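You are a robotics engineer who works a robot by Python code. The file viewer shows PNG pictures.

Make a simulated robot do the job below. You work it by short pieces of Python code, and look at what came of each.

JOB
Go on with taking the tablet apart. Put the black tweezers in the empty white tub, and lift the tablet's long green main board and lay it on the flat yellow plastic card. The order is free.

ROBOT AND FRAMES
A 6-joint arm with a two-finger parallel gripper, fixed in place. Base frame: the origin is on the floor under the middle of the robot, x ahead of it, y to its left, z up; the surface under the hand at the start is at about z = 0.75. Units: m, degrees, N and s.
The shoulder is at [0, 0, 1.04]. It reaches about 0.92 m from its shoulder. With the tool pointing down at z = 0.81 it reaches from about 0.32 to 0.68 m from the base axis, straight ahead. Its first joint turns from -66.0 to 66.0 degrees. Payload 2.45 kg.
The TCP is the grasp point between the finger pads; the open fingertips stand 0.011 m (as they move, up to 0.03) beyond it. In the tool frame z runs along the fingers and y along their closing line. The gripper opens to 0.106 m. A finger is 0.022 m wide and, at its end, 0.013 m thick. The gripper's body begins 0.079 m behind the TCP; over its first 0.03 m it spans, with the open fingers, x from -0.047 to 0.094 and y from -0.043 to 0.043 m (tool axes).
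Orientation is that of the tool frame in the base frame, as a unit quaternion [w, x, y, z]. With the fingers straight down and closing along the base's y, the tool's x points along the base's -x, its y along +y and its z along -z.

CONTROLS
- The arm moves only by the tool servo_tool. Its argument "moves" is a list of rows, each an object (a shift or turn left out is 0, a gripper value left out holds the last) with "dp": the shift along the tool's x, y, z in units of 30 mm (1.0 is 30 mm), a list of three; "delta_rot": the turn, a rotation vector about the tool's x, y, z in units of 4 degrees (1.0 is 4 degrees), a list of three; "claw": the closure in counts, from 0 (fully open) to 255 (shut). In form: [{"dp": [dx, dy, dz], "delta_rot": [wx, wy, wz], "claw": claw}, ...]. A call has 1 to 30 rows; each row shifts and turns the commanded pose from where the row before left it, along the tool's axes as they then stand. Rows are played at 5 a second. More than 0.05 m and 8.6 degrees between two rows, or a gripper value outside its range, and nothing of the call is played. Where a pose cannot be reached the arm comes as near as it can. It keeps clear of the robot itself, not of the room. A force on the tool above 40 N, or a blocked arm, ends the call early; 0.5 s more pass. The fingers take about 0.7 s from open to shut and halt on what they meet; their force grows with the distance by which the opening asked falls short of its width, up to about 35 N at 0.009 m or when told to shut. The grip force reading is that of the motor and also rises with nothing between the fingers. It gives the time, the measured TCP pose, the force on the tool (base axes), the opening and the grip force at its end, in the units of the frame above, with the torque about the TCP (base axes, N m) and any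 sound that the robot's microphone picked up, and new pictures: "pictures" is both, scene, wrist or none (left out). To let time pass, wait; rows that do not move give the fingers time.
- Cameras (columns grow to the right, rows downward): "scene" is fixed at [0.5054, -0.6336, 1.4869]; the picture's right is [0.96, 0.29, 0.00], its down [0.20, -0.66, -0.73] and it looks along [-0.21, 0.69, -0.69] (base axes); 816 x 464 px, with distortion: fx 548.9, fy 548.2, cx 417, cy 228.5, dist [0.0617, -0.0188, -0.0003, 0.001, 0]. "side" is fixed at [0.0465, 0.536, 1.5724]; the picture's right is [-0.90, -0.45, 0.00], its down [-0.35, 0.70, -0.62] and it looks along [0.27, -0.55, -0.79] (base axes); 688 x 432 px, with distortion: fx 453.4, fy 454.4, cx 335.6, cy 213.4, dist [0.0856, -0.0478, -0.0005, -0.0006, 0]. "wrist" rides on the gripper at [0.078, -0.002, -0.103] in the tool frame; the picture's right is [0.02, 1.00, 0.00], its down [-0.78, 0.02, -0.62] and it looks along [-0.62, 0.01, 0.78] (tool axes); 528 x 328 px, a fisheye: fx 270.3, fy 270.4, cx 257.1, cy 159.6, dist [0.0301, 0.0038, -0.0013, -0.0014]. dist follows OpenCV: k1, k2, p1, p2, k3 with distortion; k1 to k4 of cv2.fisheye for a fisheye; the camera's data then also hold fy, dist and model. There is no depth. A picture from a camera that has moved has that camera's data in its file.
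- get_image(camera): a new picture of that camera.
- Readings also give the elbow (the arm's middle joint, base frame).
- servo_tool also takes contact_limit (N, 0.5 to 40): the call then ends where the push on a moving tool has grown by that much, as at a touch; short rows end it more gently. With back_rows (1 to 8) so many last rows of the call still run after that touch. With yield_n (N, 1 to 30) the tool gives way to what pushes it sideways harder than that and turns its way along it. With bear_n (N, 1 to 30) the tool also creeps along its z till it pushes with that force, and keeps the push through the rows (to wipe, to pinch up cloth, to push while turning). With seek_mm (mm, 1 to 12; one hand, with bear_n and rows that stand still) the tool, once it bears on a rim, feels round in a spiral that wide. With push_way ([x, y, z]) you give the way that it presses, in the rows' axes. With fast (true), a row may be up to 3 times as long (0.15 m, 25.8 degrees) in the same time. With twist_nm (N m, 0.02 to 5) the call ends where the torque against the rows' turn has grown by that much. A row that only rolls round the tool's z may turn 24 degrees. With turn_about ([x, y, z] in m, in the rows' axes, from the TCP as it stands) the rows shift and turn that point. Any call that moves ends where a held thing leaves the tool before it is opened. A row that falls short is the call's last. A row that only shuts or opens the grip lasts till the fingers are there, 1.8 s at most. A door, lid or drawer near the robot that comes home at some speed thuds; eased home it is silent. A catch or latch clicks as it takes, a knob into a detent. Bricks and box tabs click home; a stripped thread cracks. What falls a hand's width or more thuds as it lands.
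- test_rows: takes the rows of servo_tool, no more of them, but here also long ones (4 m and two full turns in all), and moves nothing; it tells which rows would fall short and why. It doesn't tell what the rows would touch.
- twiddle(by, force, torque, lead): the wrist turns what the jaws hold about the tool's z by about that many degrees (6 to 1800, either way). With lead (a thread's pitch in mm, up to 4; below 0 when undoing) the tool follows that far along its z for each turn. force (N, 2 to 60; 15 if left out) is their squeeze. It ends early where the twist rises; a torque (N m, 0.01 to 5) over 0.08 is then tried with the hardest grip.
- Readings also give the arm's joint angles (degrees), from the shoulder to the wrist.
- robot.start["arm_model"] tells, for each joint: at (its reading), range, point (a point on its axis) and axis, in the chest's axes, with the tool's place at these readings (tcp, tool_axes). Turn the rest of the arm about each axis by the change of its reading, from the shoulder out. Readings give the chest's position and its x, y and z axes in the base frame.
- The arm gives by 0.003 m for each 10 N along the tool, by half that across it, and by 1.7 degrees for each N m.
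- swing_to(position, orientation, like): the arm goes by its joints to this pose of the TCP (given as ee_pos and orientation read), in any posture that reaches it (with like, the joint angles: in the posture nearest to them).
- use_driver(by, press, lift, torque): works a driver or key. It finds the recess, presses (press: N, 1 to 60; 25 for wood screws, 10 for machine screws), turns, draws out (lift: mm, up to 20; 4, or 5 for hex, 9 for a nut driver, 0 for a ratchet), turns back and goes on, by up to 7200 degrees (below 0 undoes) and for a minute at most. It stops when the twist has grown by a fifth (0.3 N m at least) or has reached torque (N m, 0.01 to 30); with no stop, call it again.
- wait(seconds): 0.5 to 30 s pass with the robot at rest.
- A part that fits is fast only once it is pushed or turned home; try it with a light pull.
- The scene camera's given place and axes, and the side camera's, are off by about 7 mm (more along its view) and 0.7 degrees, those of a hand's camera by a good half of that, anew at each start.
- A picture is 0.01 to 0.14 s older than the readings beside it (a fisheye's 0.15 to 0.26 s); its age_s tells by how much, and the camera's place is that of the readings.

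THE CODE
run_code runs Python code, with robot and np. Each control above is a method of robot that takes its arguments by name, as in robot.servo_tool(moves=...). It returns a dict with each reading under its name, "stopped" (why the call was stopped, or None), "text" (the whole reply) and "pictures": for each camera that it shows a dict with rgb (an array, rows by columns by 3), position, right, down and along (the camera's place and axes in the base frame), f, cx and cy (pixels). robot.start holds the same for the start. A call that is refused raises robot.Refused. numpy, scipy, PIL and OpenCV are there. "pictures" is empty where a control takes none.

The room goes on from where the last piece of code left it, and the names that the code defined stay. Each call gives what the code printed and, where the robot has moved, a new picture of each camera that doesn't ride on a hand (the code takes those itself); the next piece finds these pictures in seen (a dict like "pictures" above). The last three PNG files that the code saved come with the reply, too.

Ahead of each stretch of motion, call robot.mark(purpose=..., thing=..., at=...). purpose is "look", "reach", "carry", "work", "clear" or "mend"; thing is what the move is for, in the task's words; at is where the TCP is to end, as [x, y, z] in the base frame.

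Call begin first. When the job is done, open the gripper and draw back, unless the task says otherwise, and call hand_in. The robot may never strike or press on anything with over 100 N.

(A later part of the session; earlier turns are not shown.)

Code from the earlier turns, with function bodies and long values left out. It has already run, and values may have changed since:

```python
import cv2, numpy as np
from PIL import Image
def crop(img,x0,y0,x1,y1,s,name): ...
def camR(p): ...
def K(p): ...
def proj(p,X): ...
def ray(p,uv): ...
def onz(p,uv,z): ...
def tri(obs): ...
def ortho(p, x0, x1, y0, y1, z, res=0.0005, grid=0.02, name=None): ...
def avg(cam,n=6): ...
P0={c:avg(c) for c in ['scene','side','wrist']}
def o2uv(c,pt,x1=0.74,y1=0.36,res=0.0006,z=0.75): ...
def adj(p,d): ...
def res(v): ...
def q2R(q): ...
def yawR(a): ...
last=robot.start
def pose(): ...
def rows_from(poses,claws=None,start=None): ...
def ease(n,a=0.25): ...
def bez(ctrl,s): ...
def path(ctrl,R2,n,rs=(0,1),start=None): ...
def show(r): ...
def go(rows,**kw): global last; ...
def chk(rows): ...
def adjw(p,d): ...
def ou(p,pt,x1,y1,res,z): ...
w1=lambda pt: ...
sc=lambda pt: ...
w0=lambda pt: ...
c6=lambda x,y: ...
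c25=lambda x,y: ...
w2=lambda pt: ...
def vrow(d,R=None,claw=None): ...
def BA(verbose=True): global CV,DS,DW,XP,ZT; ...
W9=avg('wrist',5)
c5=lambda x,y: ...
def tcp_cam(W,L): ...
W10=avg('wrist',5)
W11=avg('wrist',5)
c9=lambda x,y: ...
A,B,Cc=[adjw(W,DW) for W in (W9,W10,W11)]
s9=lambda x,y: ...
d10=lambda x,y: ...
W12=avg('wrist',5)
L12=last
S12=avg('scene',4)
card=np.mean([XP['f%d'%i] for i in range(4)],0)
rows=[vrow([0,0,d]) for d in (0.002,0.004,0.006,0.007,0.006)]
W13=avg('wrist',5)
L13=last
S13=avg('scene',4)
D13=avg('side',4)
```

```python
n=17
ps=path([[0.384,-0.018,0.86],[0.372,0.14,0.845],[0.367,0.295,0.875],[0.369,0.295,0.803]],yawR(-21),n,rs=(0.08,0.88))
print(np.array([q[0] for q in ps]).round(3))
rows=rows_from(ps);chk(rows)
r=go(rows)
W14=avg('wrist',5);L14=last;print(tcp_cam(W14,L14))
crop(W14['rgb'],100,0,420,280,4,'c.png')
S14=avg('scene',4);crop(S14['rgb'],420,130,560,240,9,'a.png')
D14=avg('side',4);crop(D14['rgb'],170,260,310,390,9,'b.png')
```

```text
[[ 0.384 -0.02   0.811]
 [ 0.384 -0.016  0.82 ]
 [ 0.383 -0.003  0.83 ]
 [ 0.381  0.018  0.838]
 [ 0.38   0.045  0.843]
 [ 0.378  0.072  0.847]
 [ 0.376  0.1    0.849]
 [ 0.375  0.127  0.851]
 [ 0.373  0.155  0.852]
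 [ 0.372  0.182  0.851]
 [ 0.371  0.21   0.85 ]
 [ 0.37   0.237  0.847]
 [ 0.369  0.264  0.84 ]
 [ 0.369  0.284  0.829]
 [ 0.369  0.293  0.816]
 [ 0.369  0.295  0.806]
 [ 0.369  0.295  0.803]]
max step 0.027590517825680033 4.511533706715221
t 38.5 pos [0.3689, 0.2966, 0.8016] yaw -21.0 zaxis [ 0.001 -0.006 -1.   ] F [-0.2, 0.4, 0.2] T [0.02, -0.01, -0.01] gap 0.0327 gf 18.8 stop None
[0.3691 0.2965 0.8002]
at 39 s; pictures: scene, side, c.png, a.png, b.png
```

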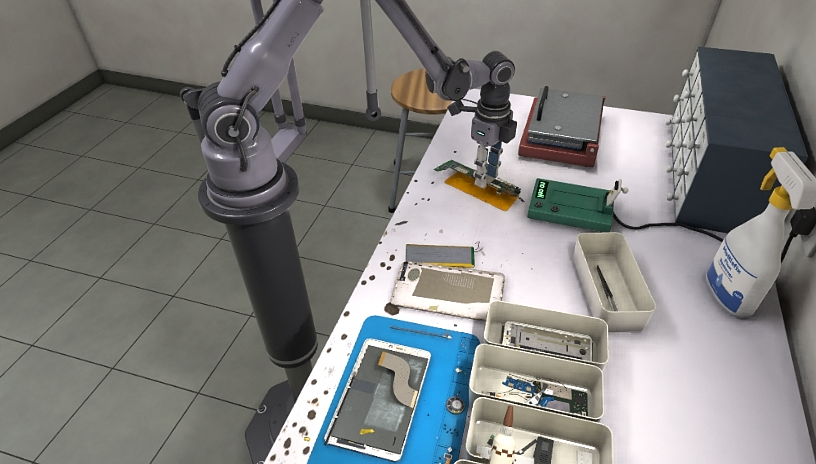

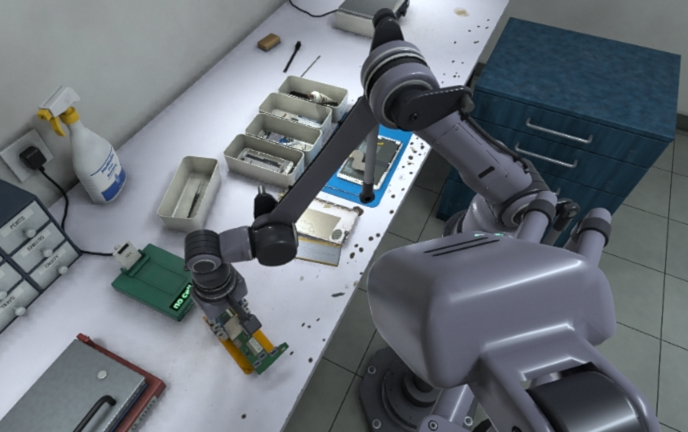

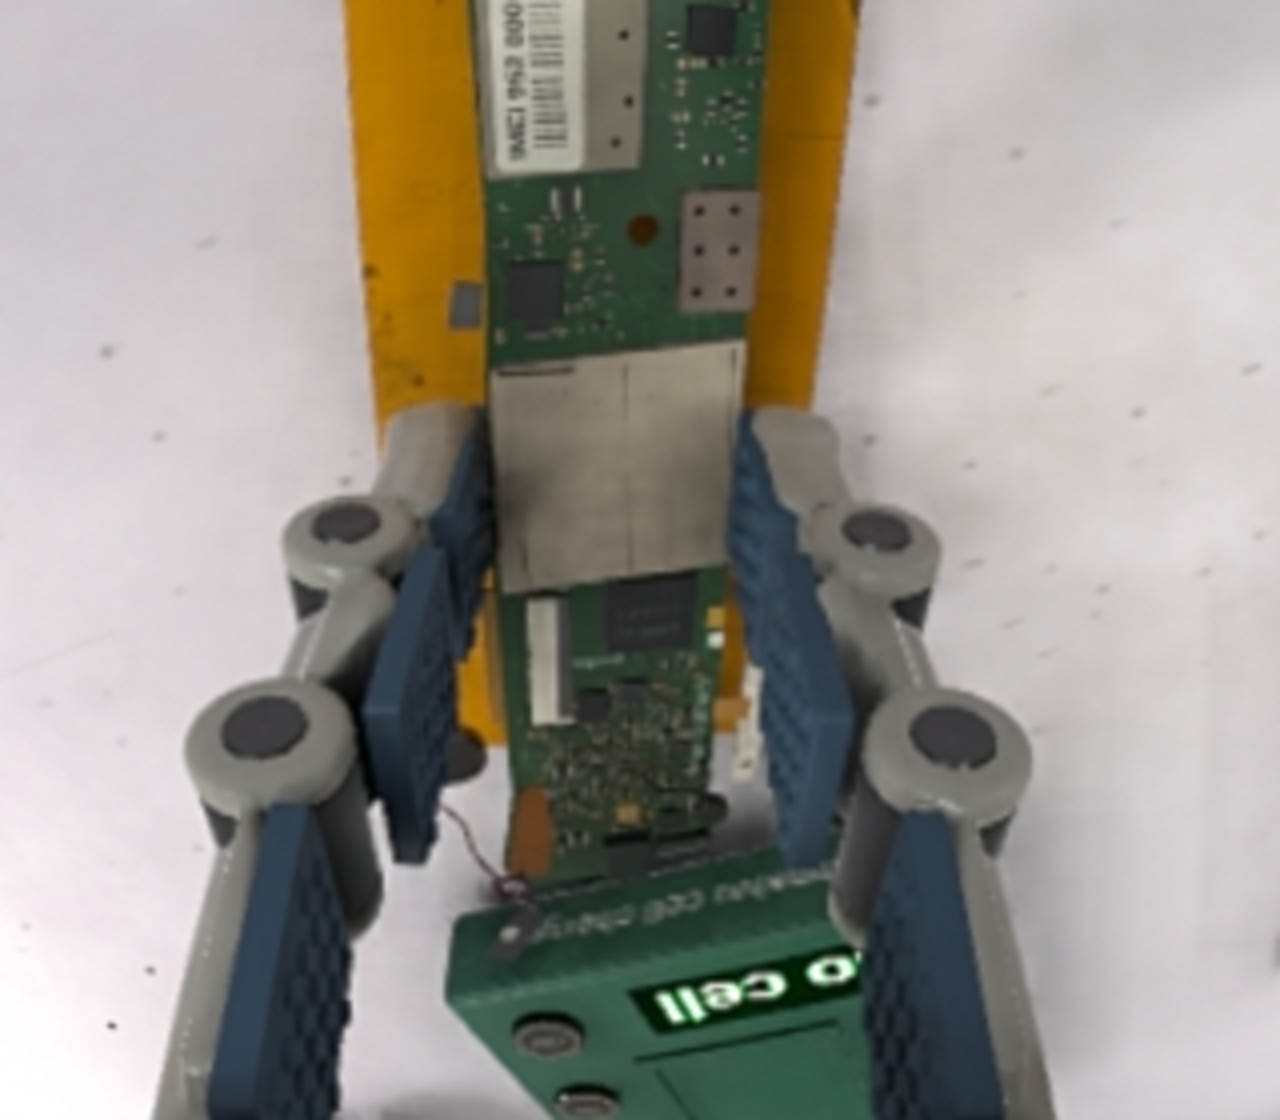

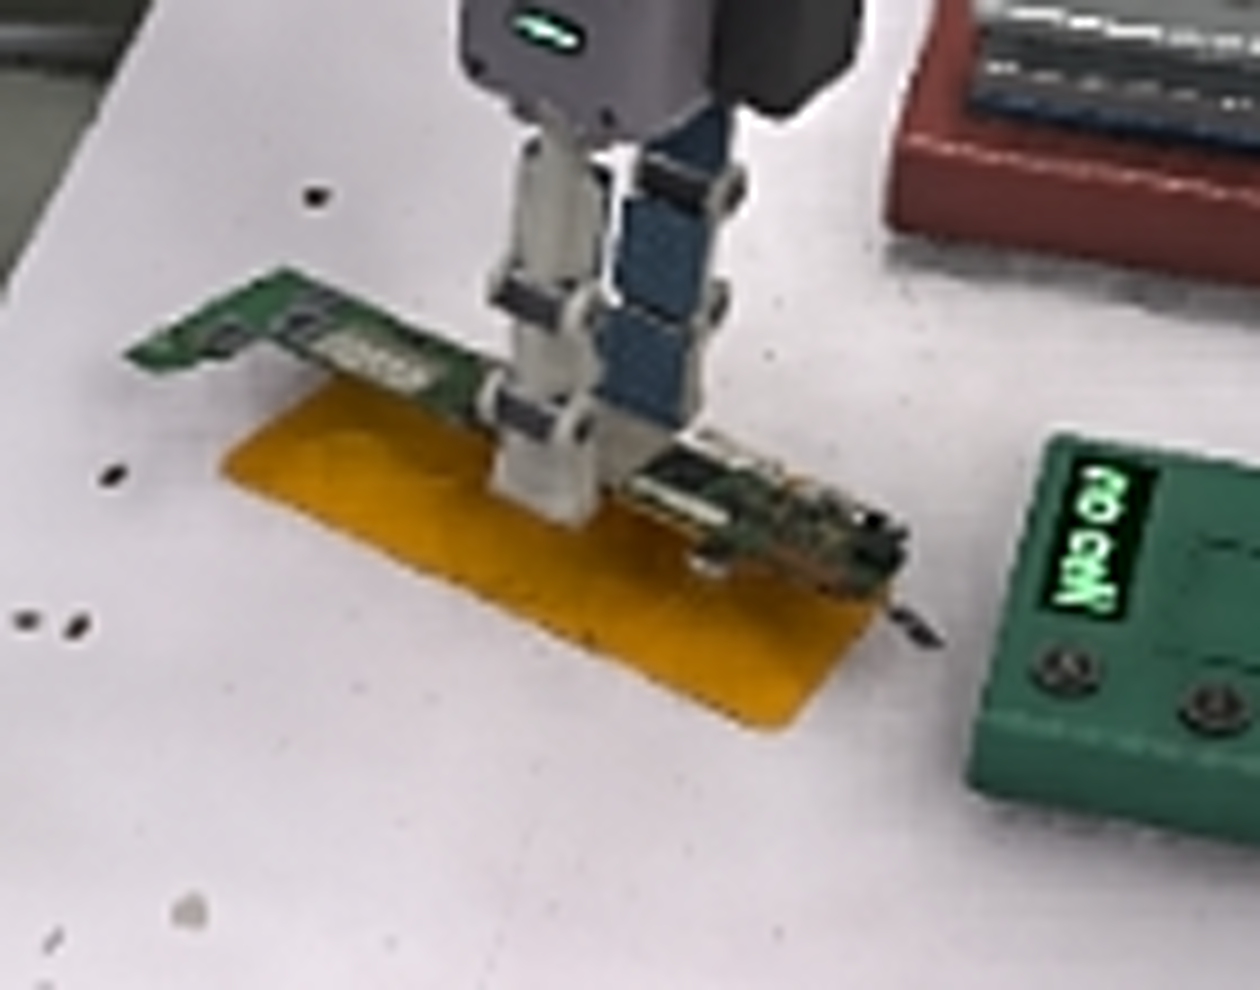

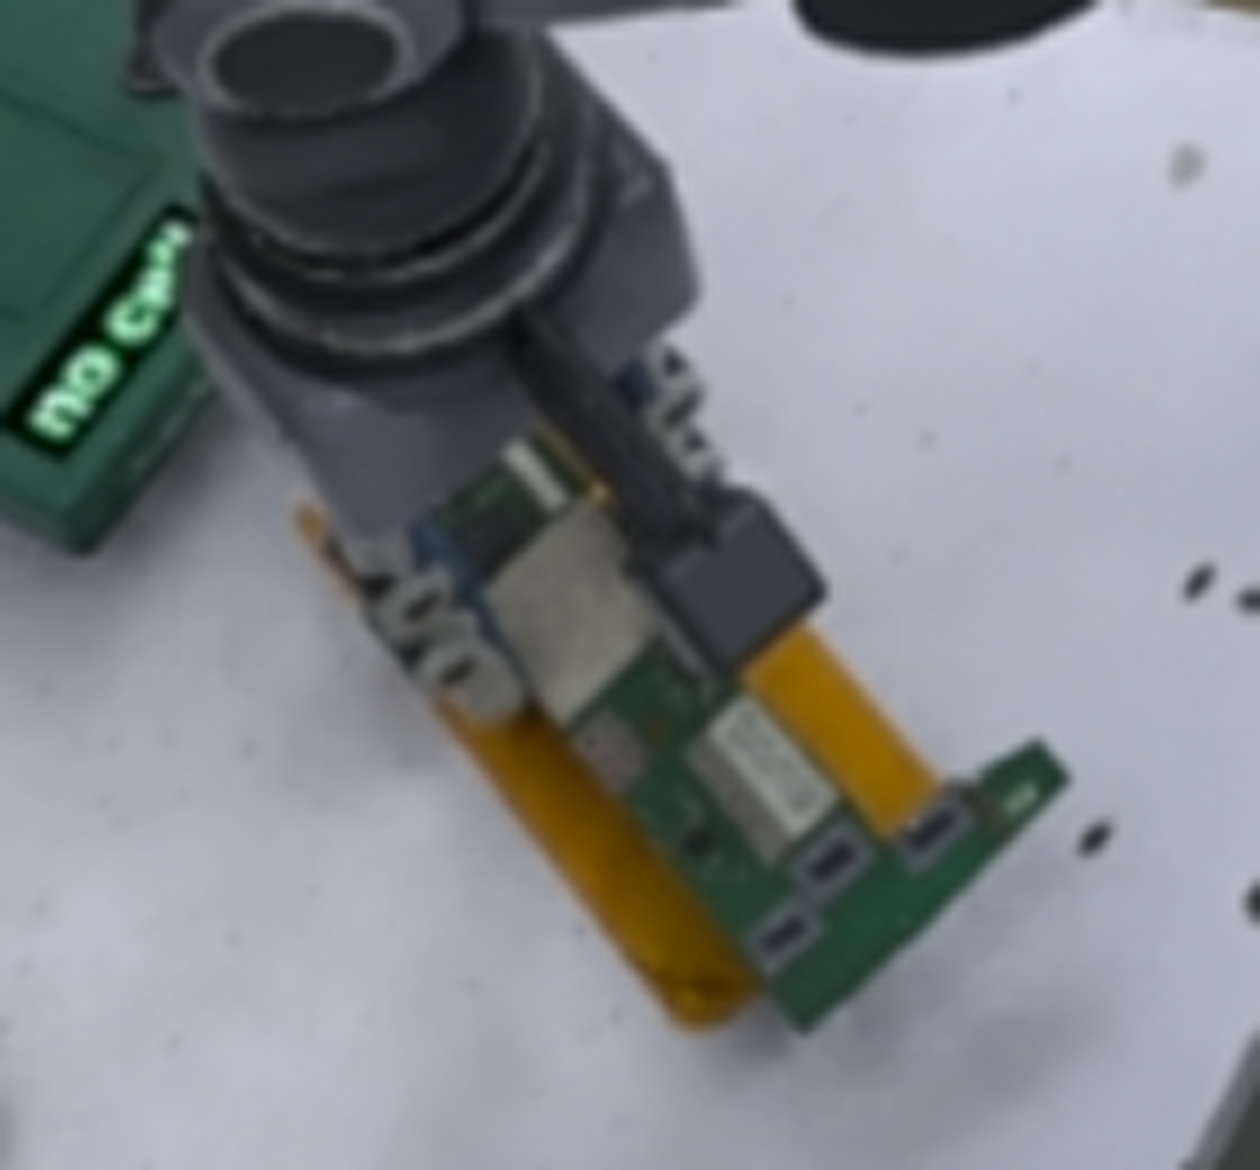

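```python
rows=[{'dp':[0,-0.0003/0.03,d/0.03]} for d in (0.003,0.004,0.004,0.003)]+[{'dp':[0,0,0.0012/0.03]}]*12+[{'dp':[0,0,-0.001/0.03]}]
r=go(rows,contact_limit=2.0,back_rows=1);print([l for l in r['text'].split('\n') if 'touch' in l])
W15=avg('wrist',5);L15=last;print(tcp_cam(W15,L15))
crop(W15['rgb'],100,0,420,280,4,'c.png')
S15=avg('scene',4);crop(S15['rgb'],420,130,560,240,9,'a.png')
```

```text
t 41.7 pos [0.3687, 0.2945, 0.7836] yaw -21.0 zaxis [ 0.001 -0.006 -1.   ] F [0.2, 1.5, -0.5] T [0.0, -0.02, 0.0] gap 0.0327 gf 18.3 stop None
['a touch in row 11; it went on from row 17']
[0.3683 0.2943 0.7823]
at 42 s; pictures: scene, side, c.png, a.png
```

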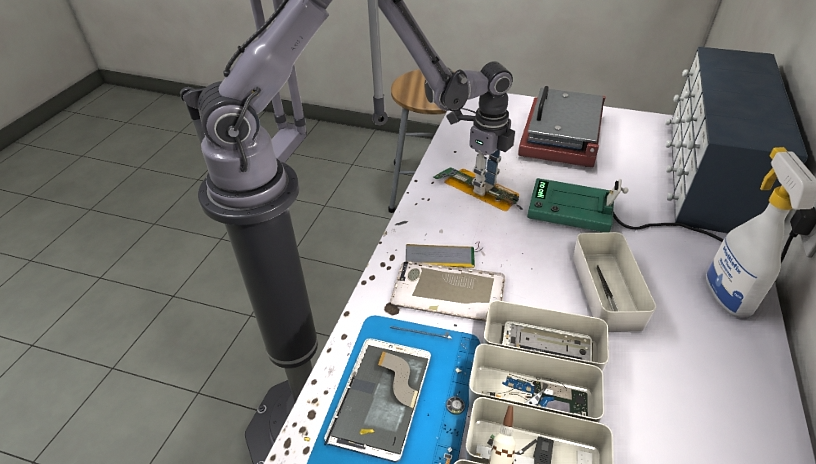

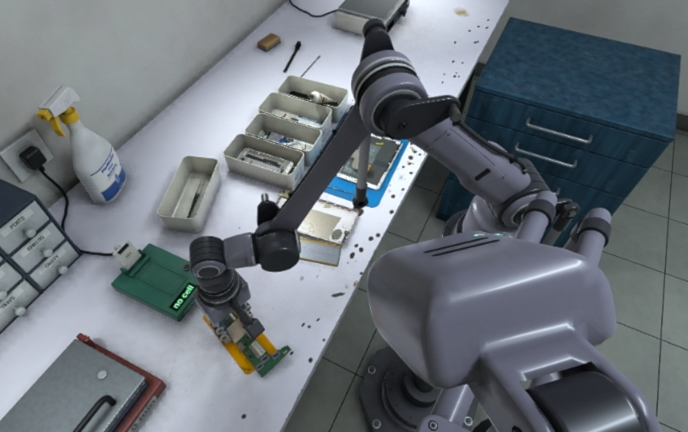

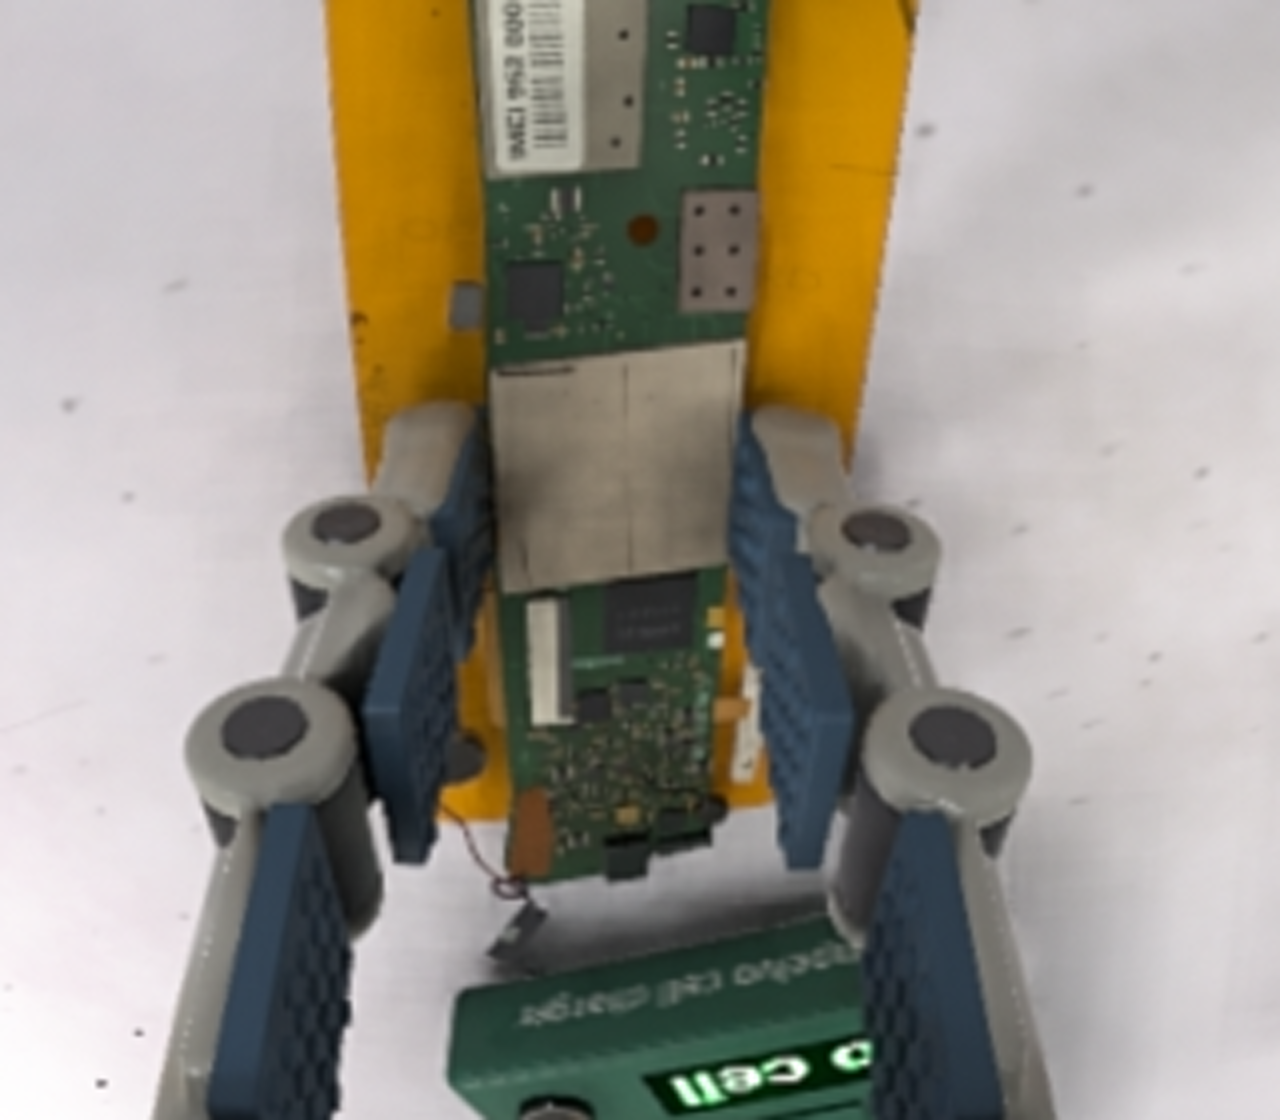

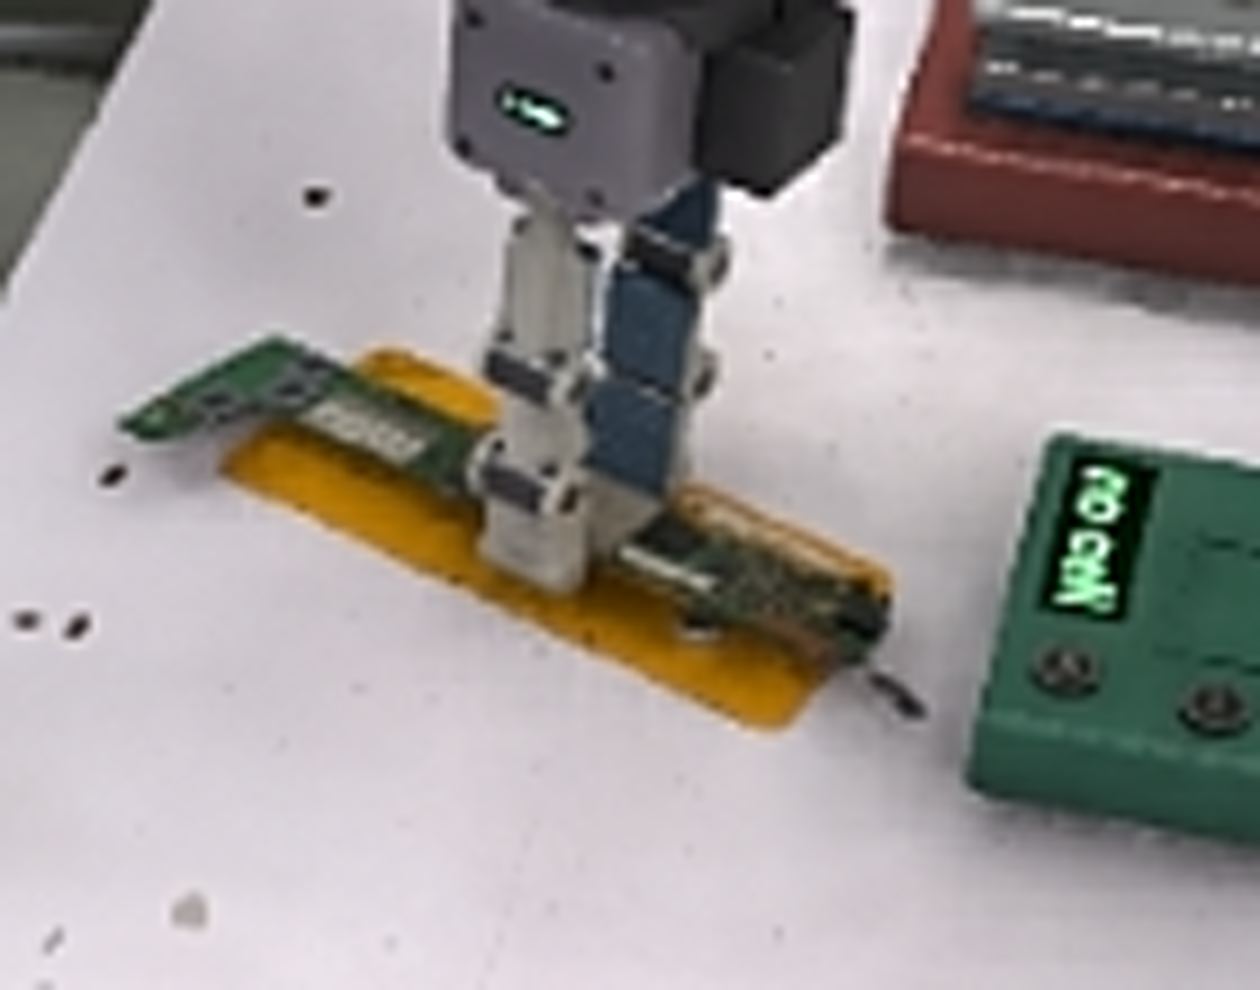

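```python
robot.mark(purpose='clear',thing='long green main board',at=[0.368,0.294,0.92])
rows=[{'claw':c} for c in (181,172,163,154,146)]+[vrow([0,0,d],claw=c) for d,c in ((0.003,146),(0.008,146),(0.016,146),(0.024,130),(0.028,95),(0.026,55),(0.02,15),(0.01,0),(0.003,0))]
r=go(rows);print(r['text'])
W16=avg('wrist',5);L16=last
crop(W16['rgb'],0,0,528,328,2.5,'c.png')
S16=avg('scene',4);crop(S16['rgb'],420,130,560,240,9,'a.png')
D16=avg('side',4);crop(D16['rgb'],170,260,310,390,9,'b.png')
```

```text
t 45.1 pos [0.3677, 0.294, 0.922] yaw -21.0 zaxis [ 0.007 -0.005 -1.   ] F [-0.2, 1.0, 0.2] T [0.01, 0.0, 0.0] gap 0.1061 gf 0.1 stop None
time: 45.1
ee_pos: [0.3677, 0.294, 0.922]
orientation: [0.004, 0.182, 0.983, -0.002]
wrist_force: [-0.2, 1.0, 0.2]
ft_torque: [0.01, 0.0, 0.0]
finger_gap: 0.1061
gripper_force: 0.1
joint angles: [-38.9, 26.5, 0.0, 126.6, -0.5, 89.9, 59.9]
elbow: [0.1087, 0.088, 1.3188]
joints allow a turn about the tool's z of: [110.0, -230.0]
chest position: [0.0003, -0.0001, 1.0396]
chest axes: [[1.0, 0.0, 0.0], [0.0, 1.0, 0.0], [0.0, 0.0, 1.0]]
at 45 s; pictures: scene, side, c.png, a.png, b.png
```

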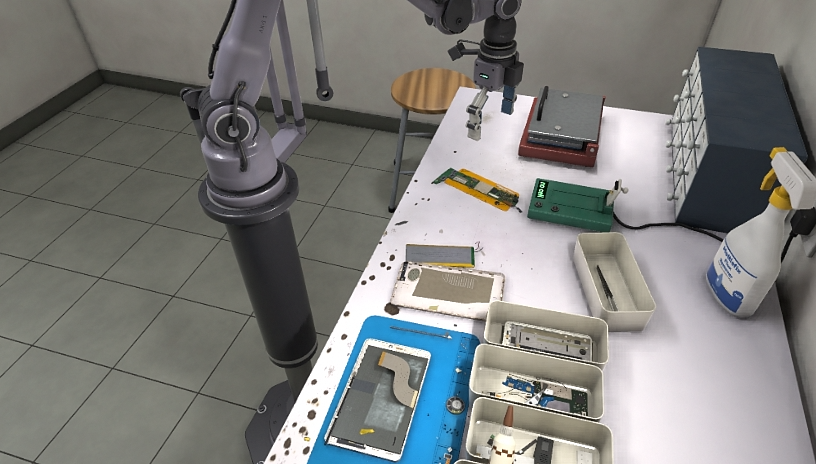

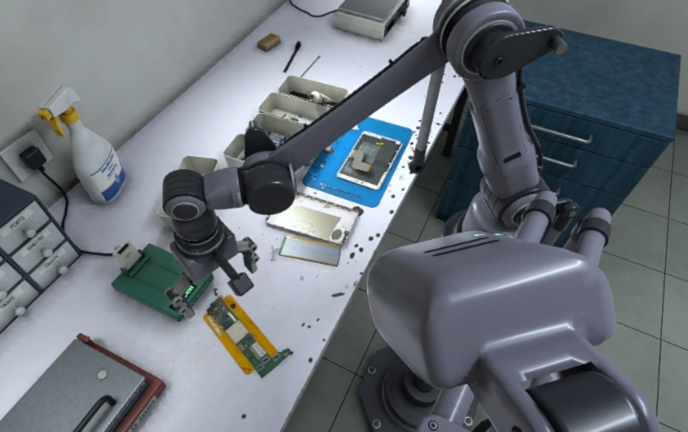

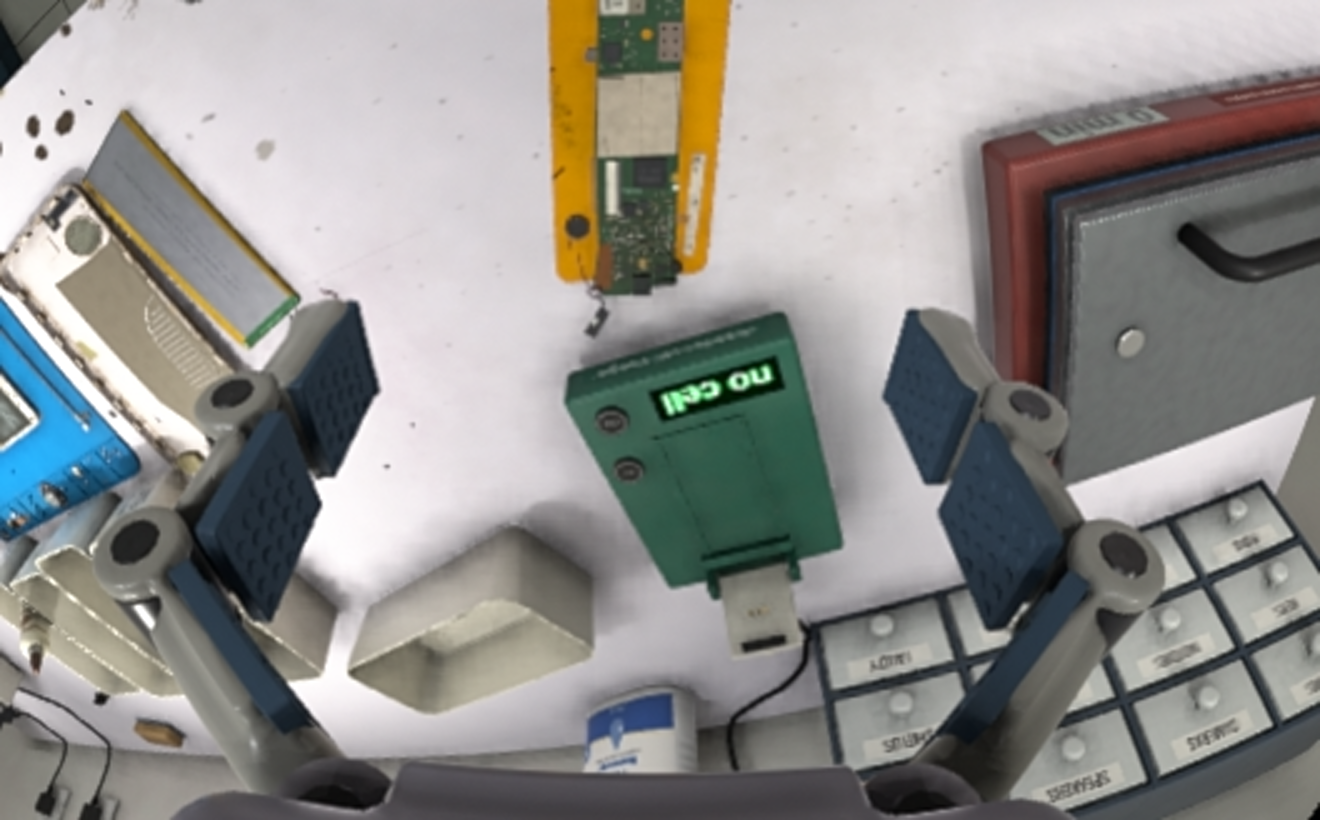

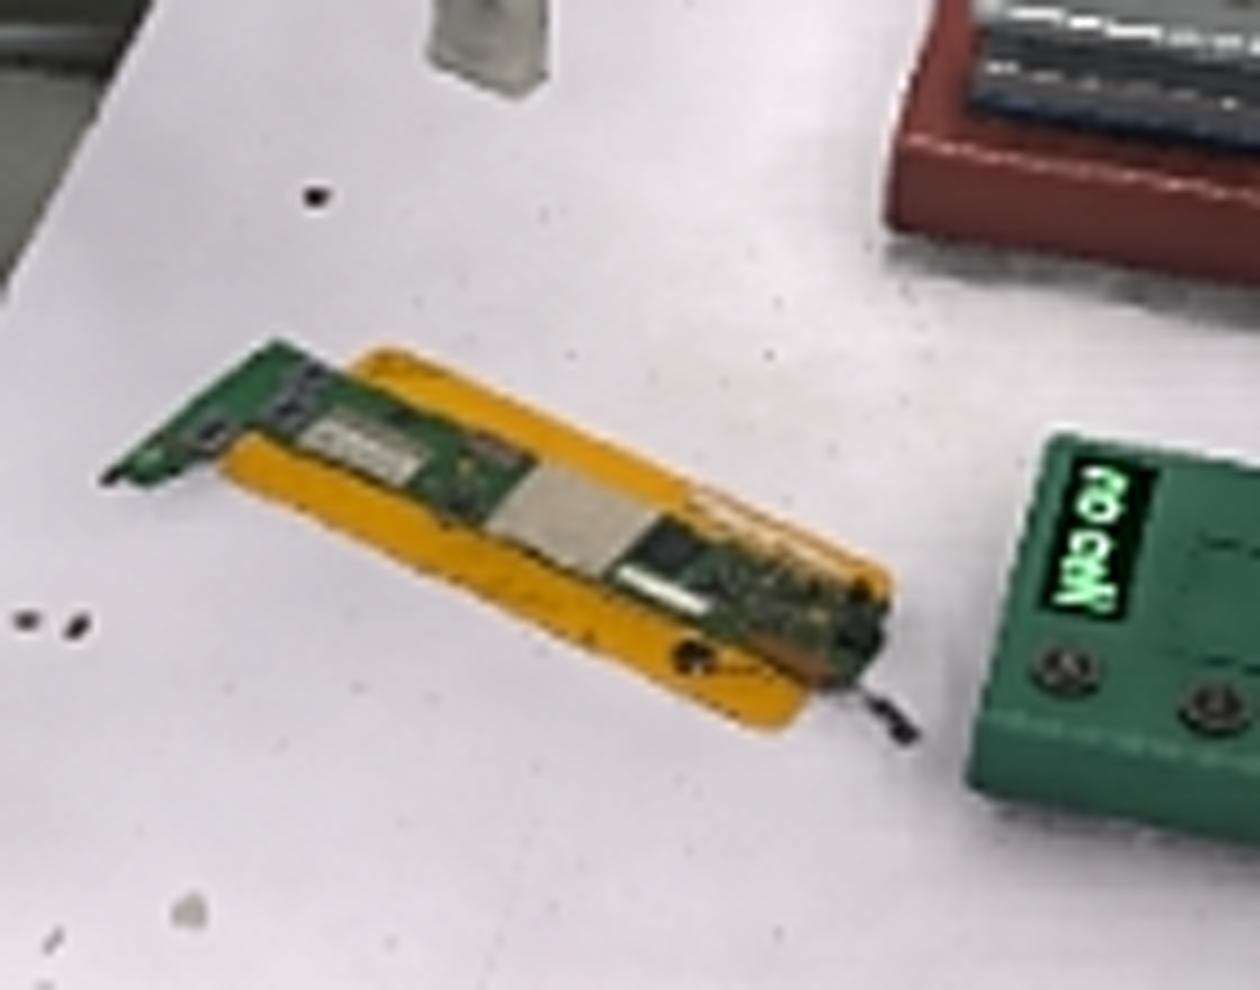

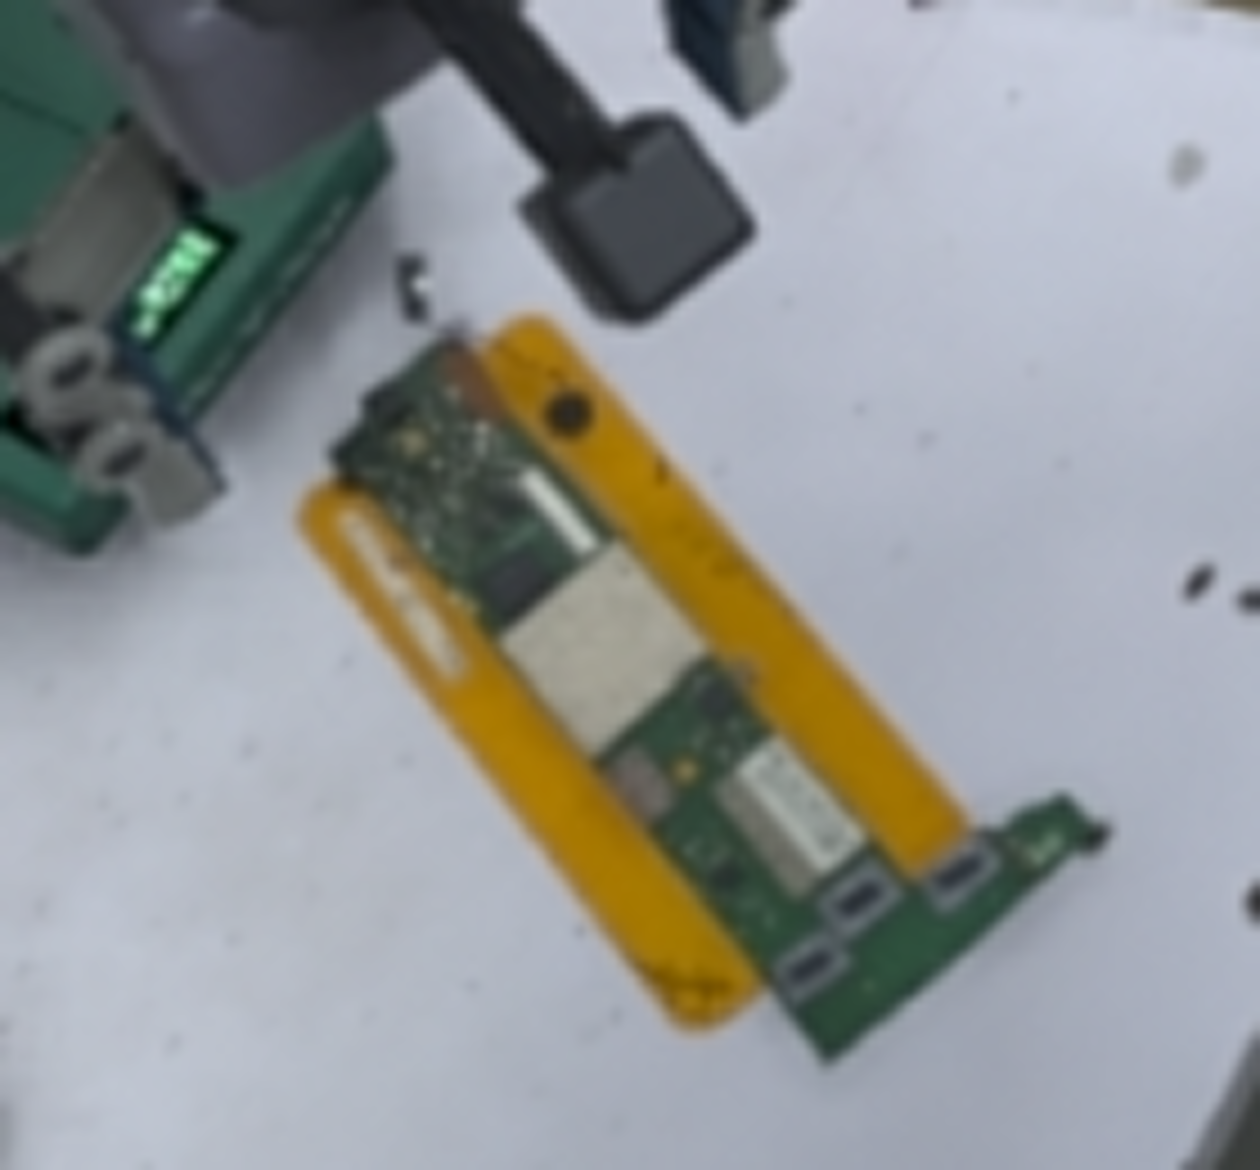

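```python
a=P0['scene']['rgb'].astype(float);b=S16['rgb'].astype(float)
d=np.clip(np.abs(a-b).max(2)*3,0,255).astype(np.uint8)
Image.fromarray(cv2.resize(d,None,fx=1.6,fy=1.6)).save('a.png')
crop(S16['rgb'],300,200,700,464,3.3,'b.png')
```

```text
at 45 s; pictures: a.png, b.png
```

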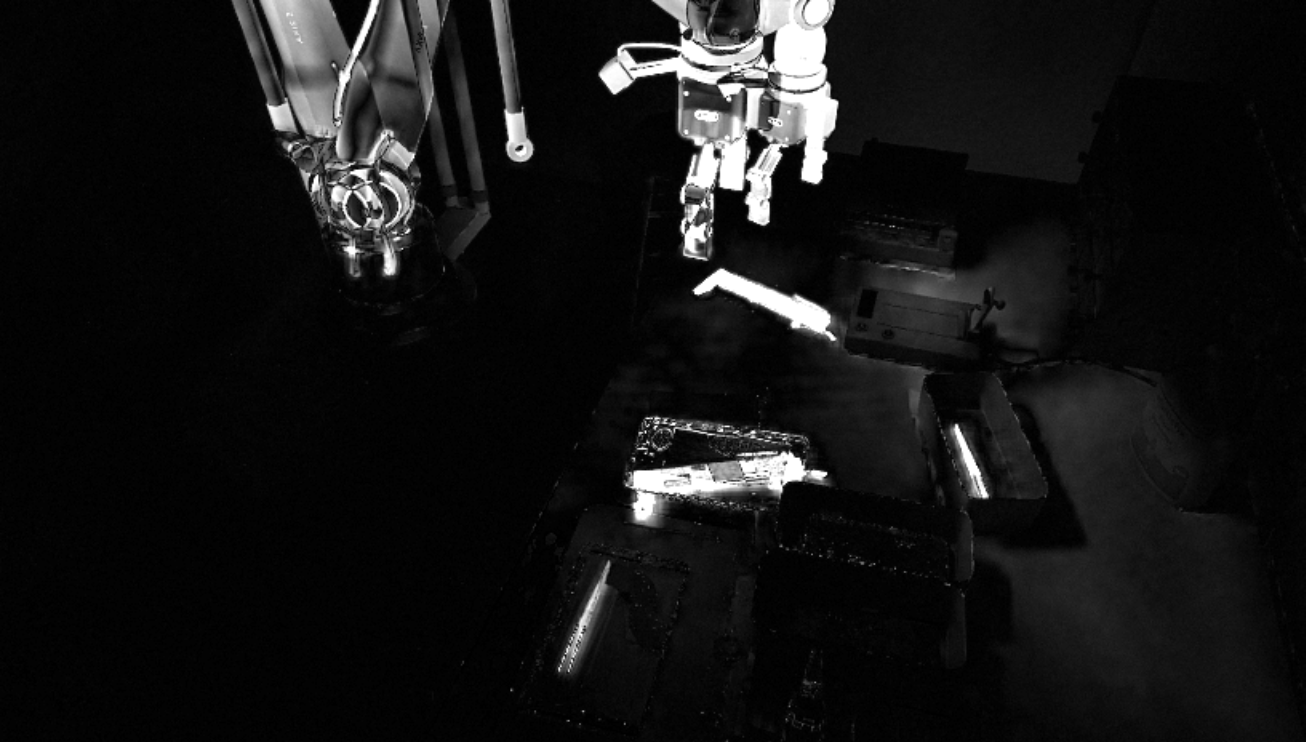

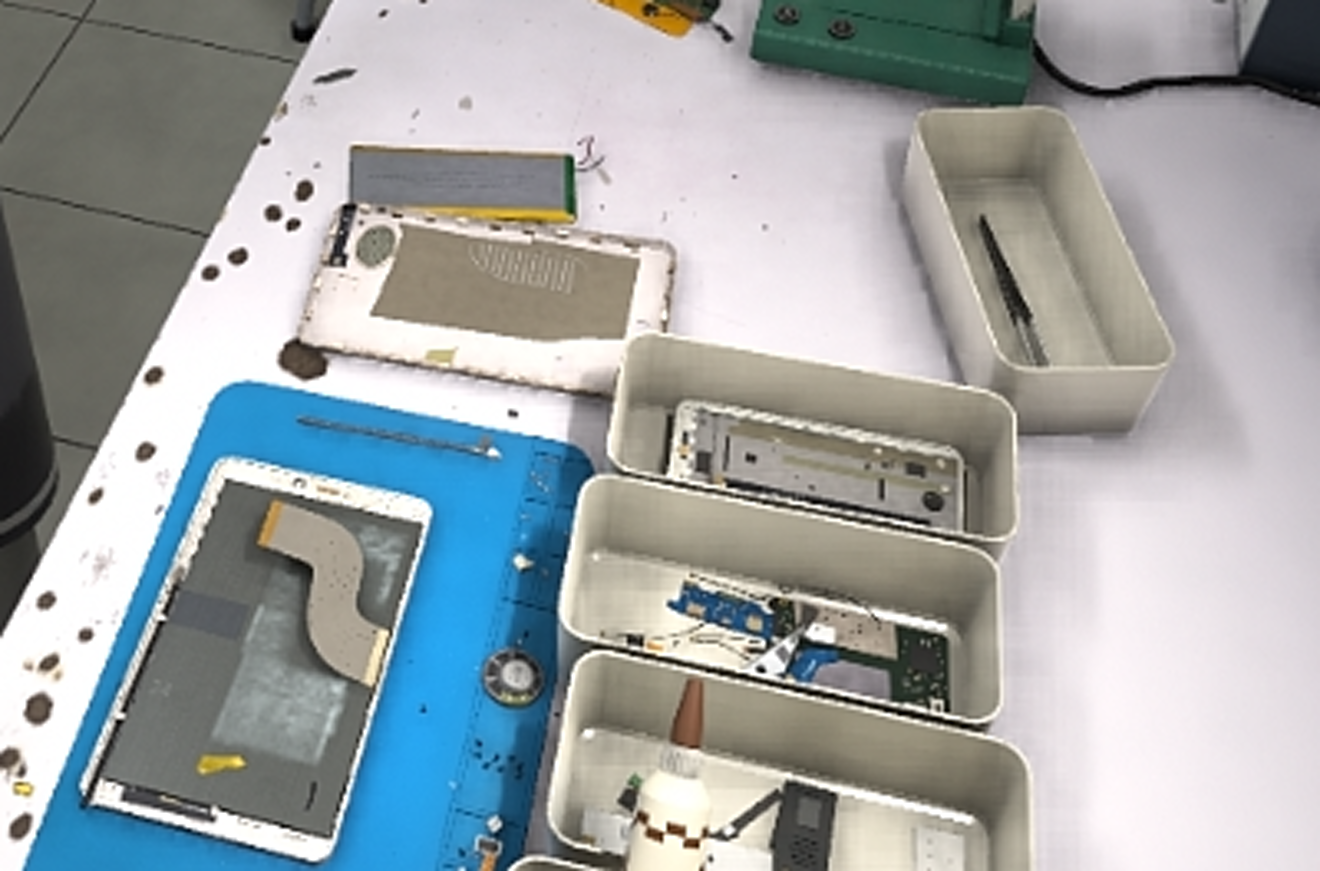

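Request:
hand_in()

```text
Handed in.
```

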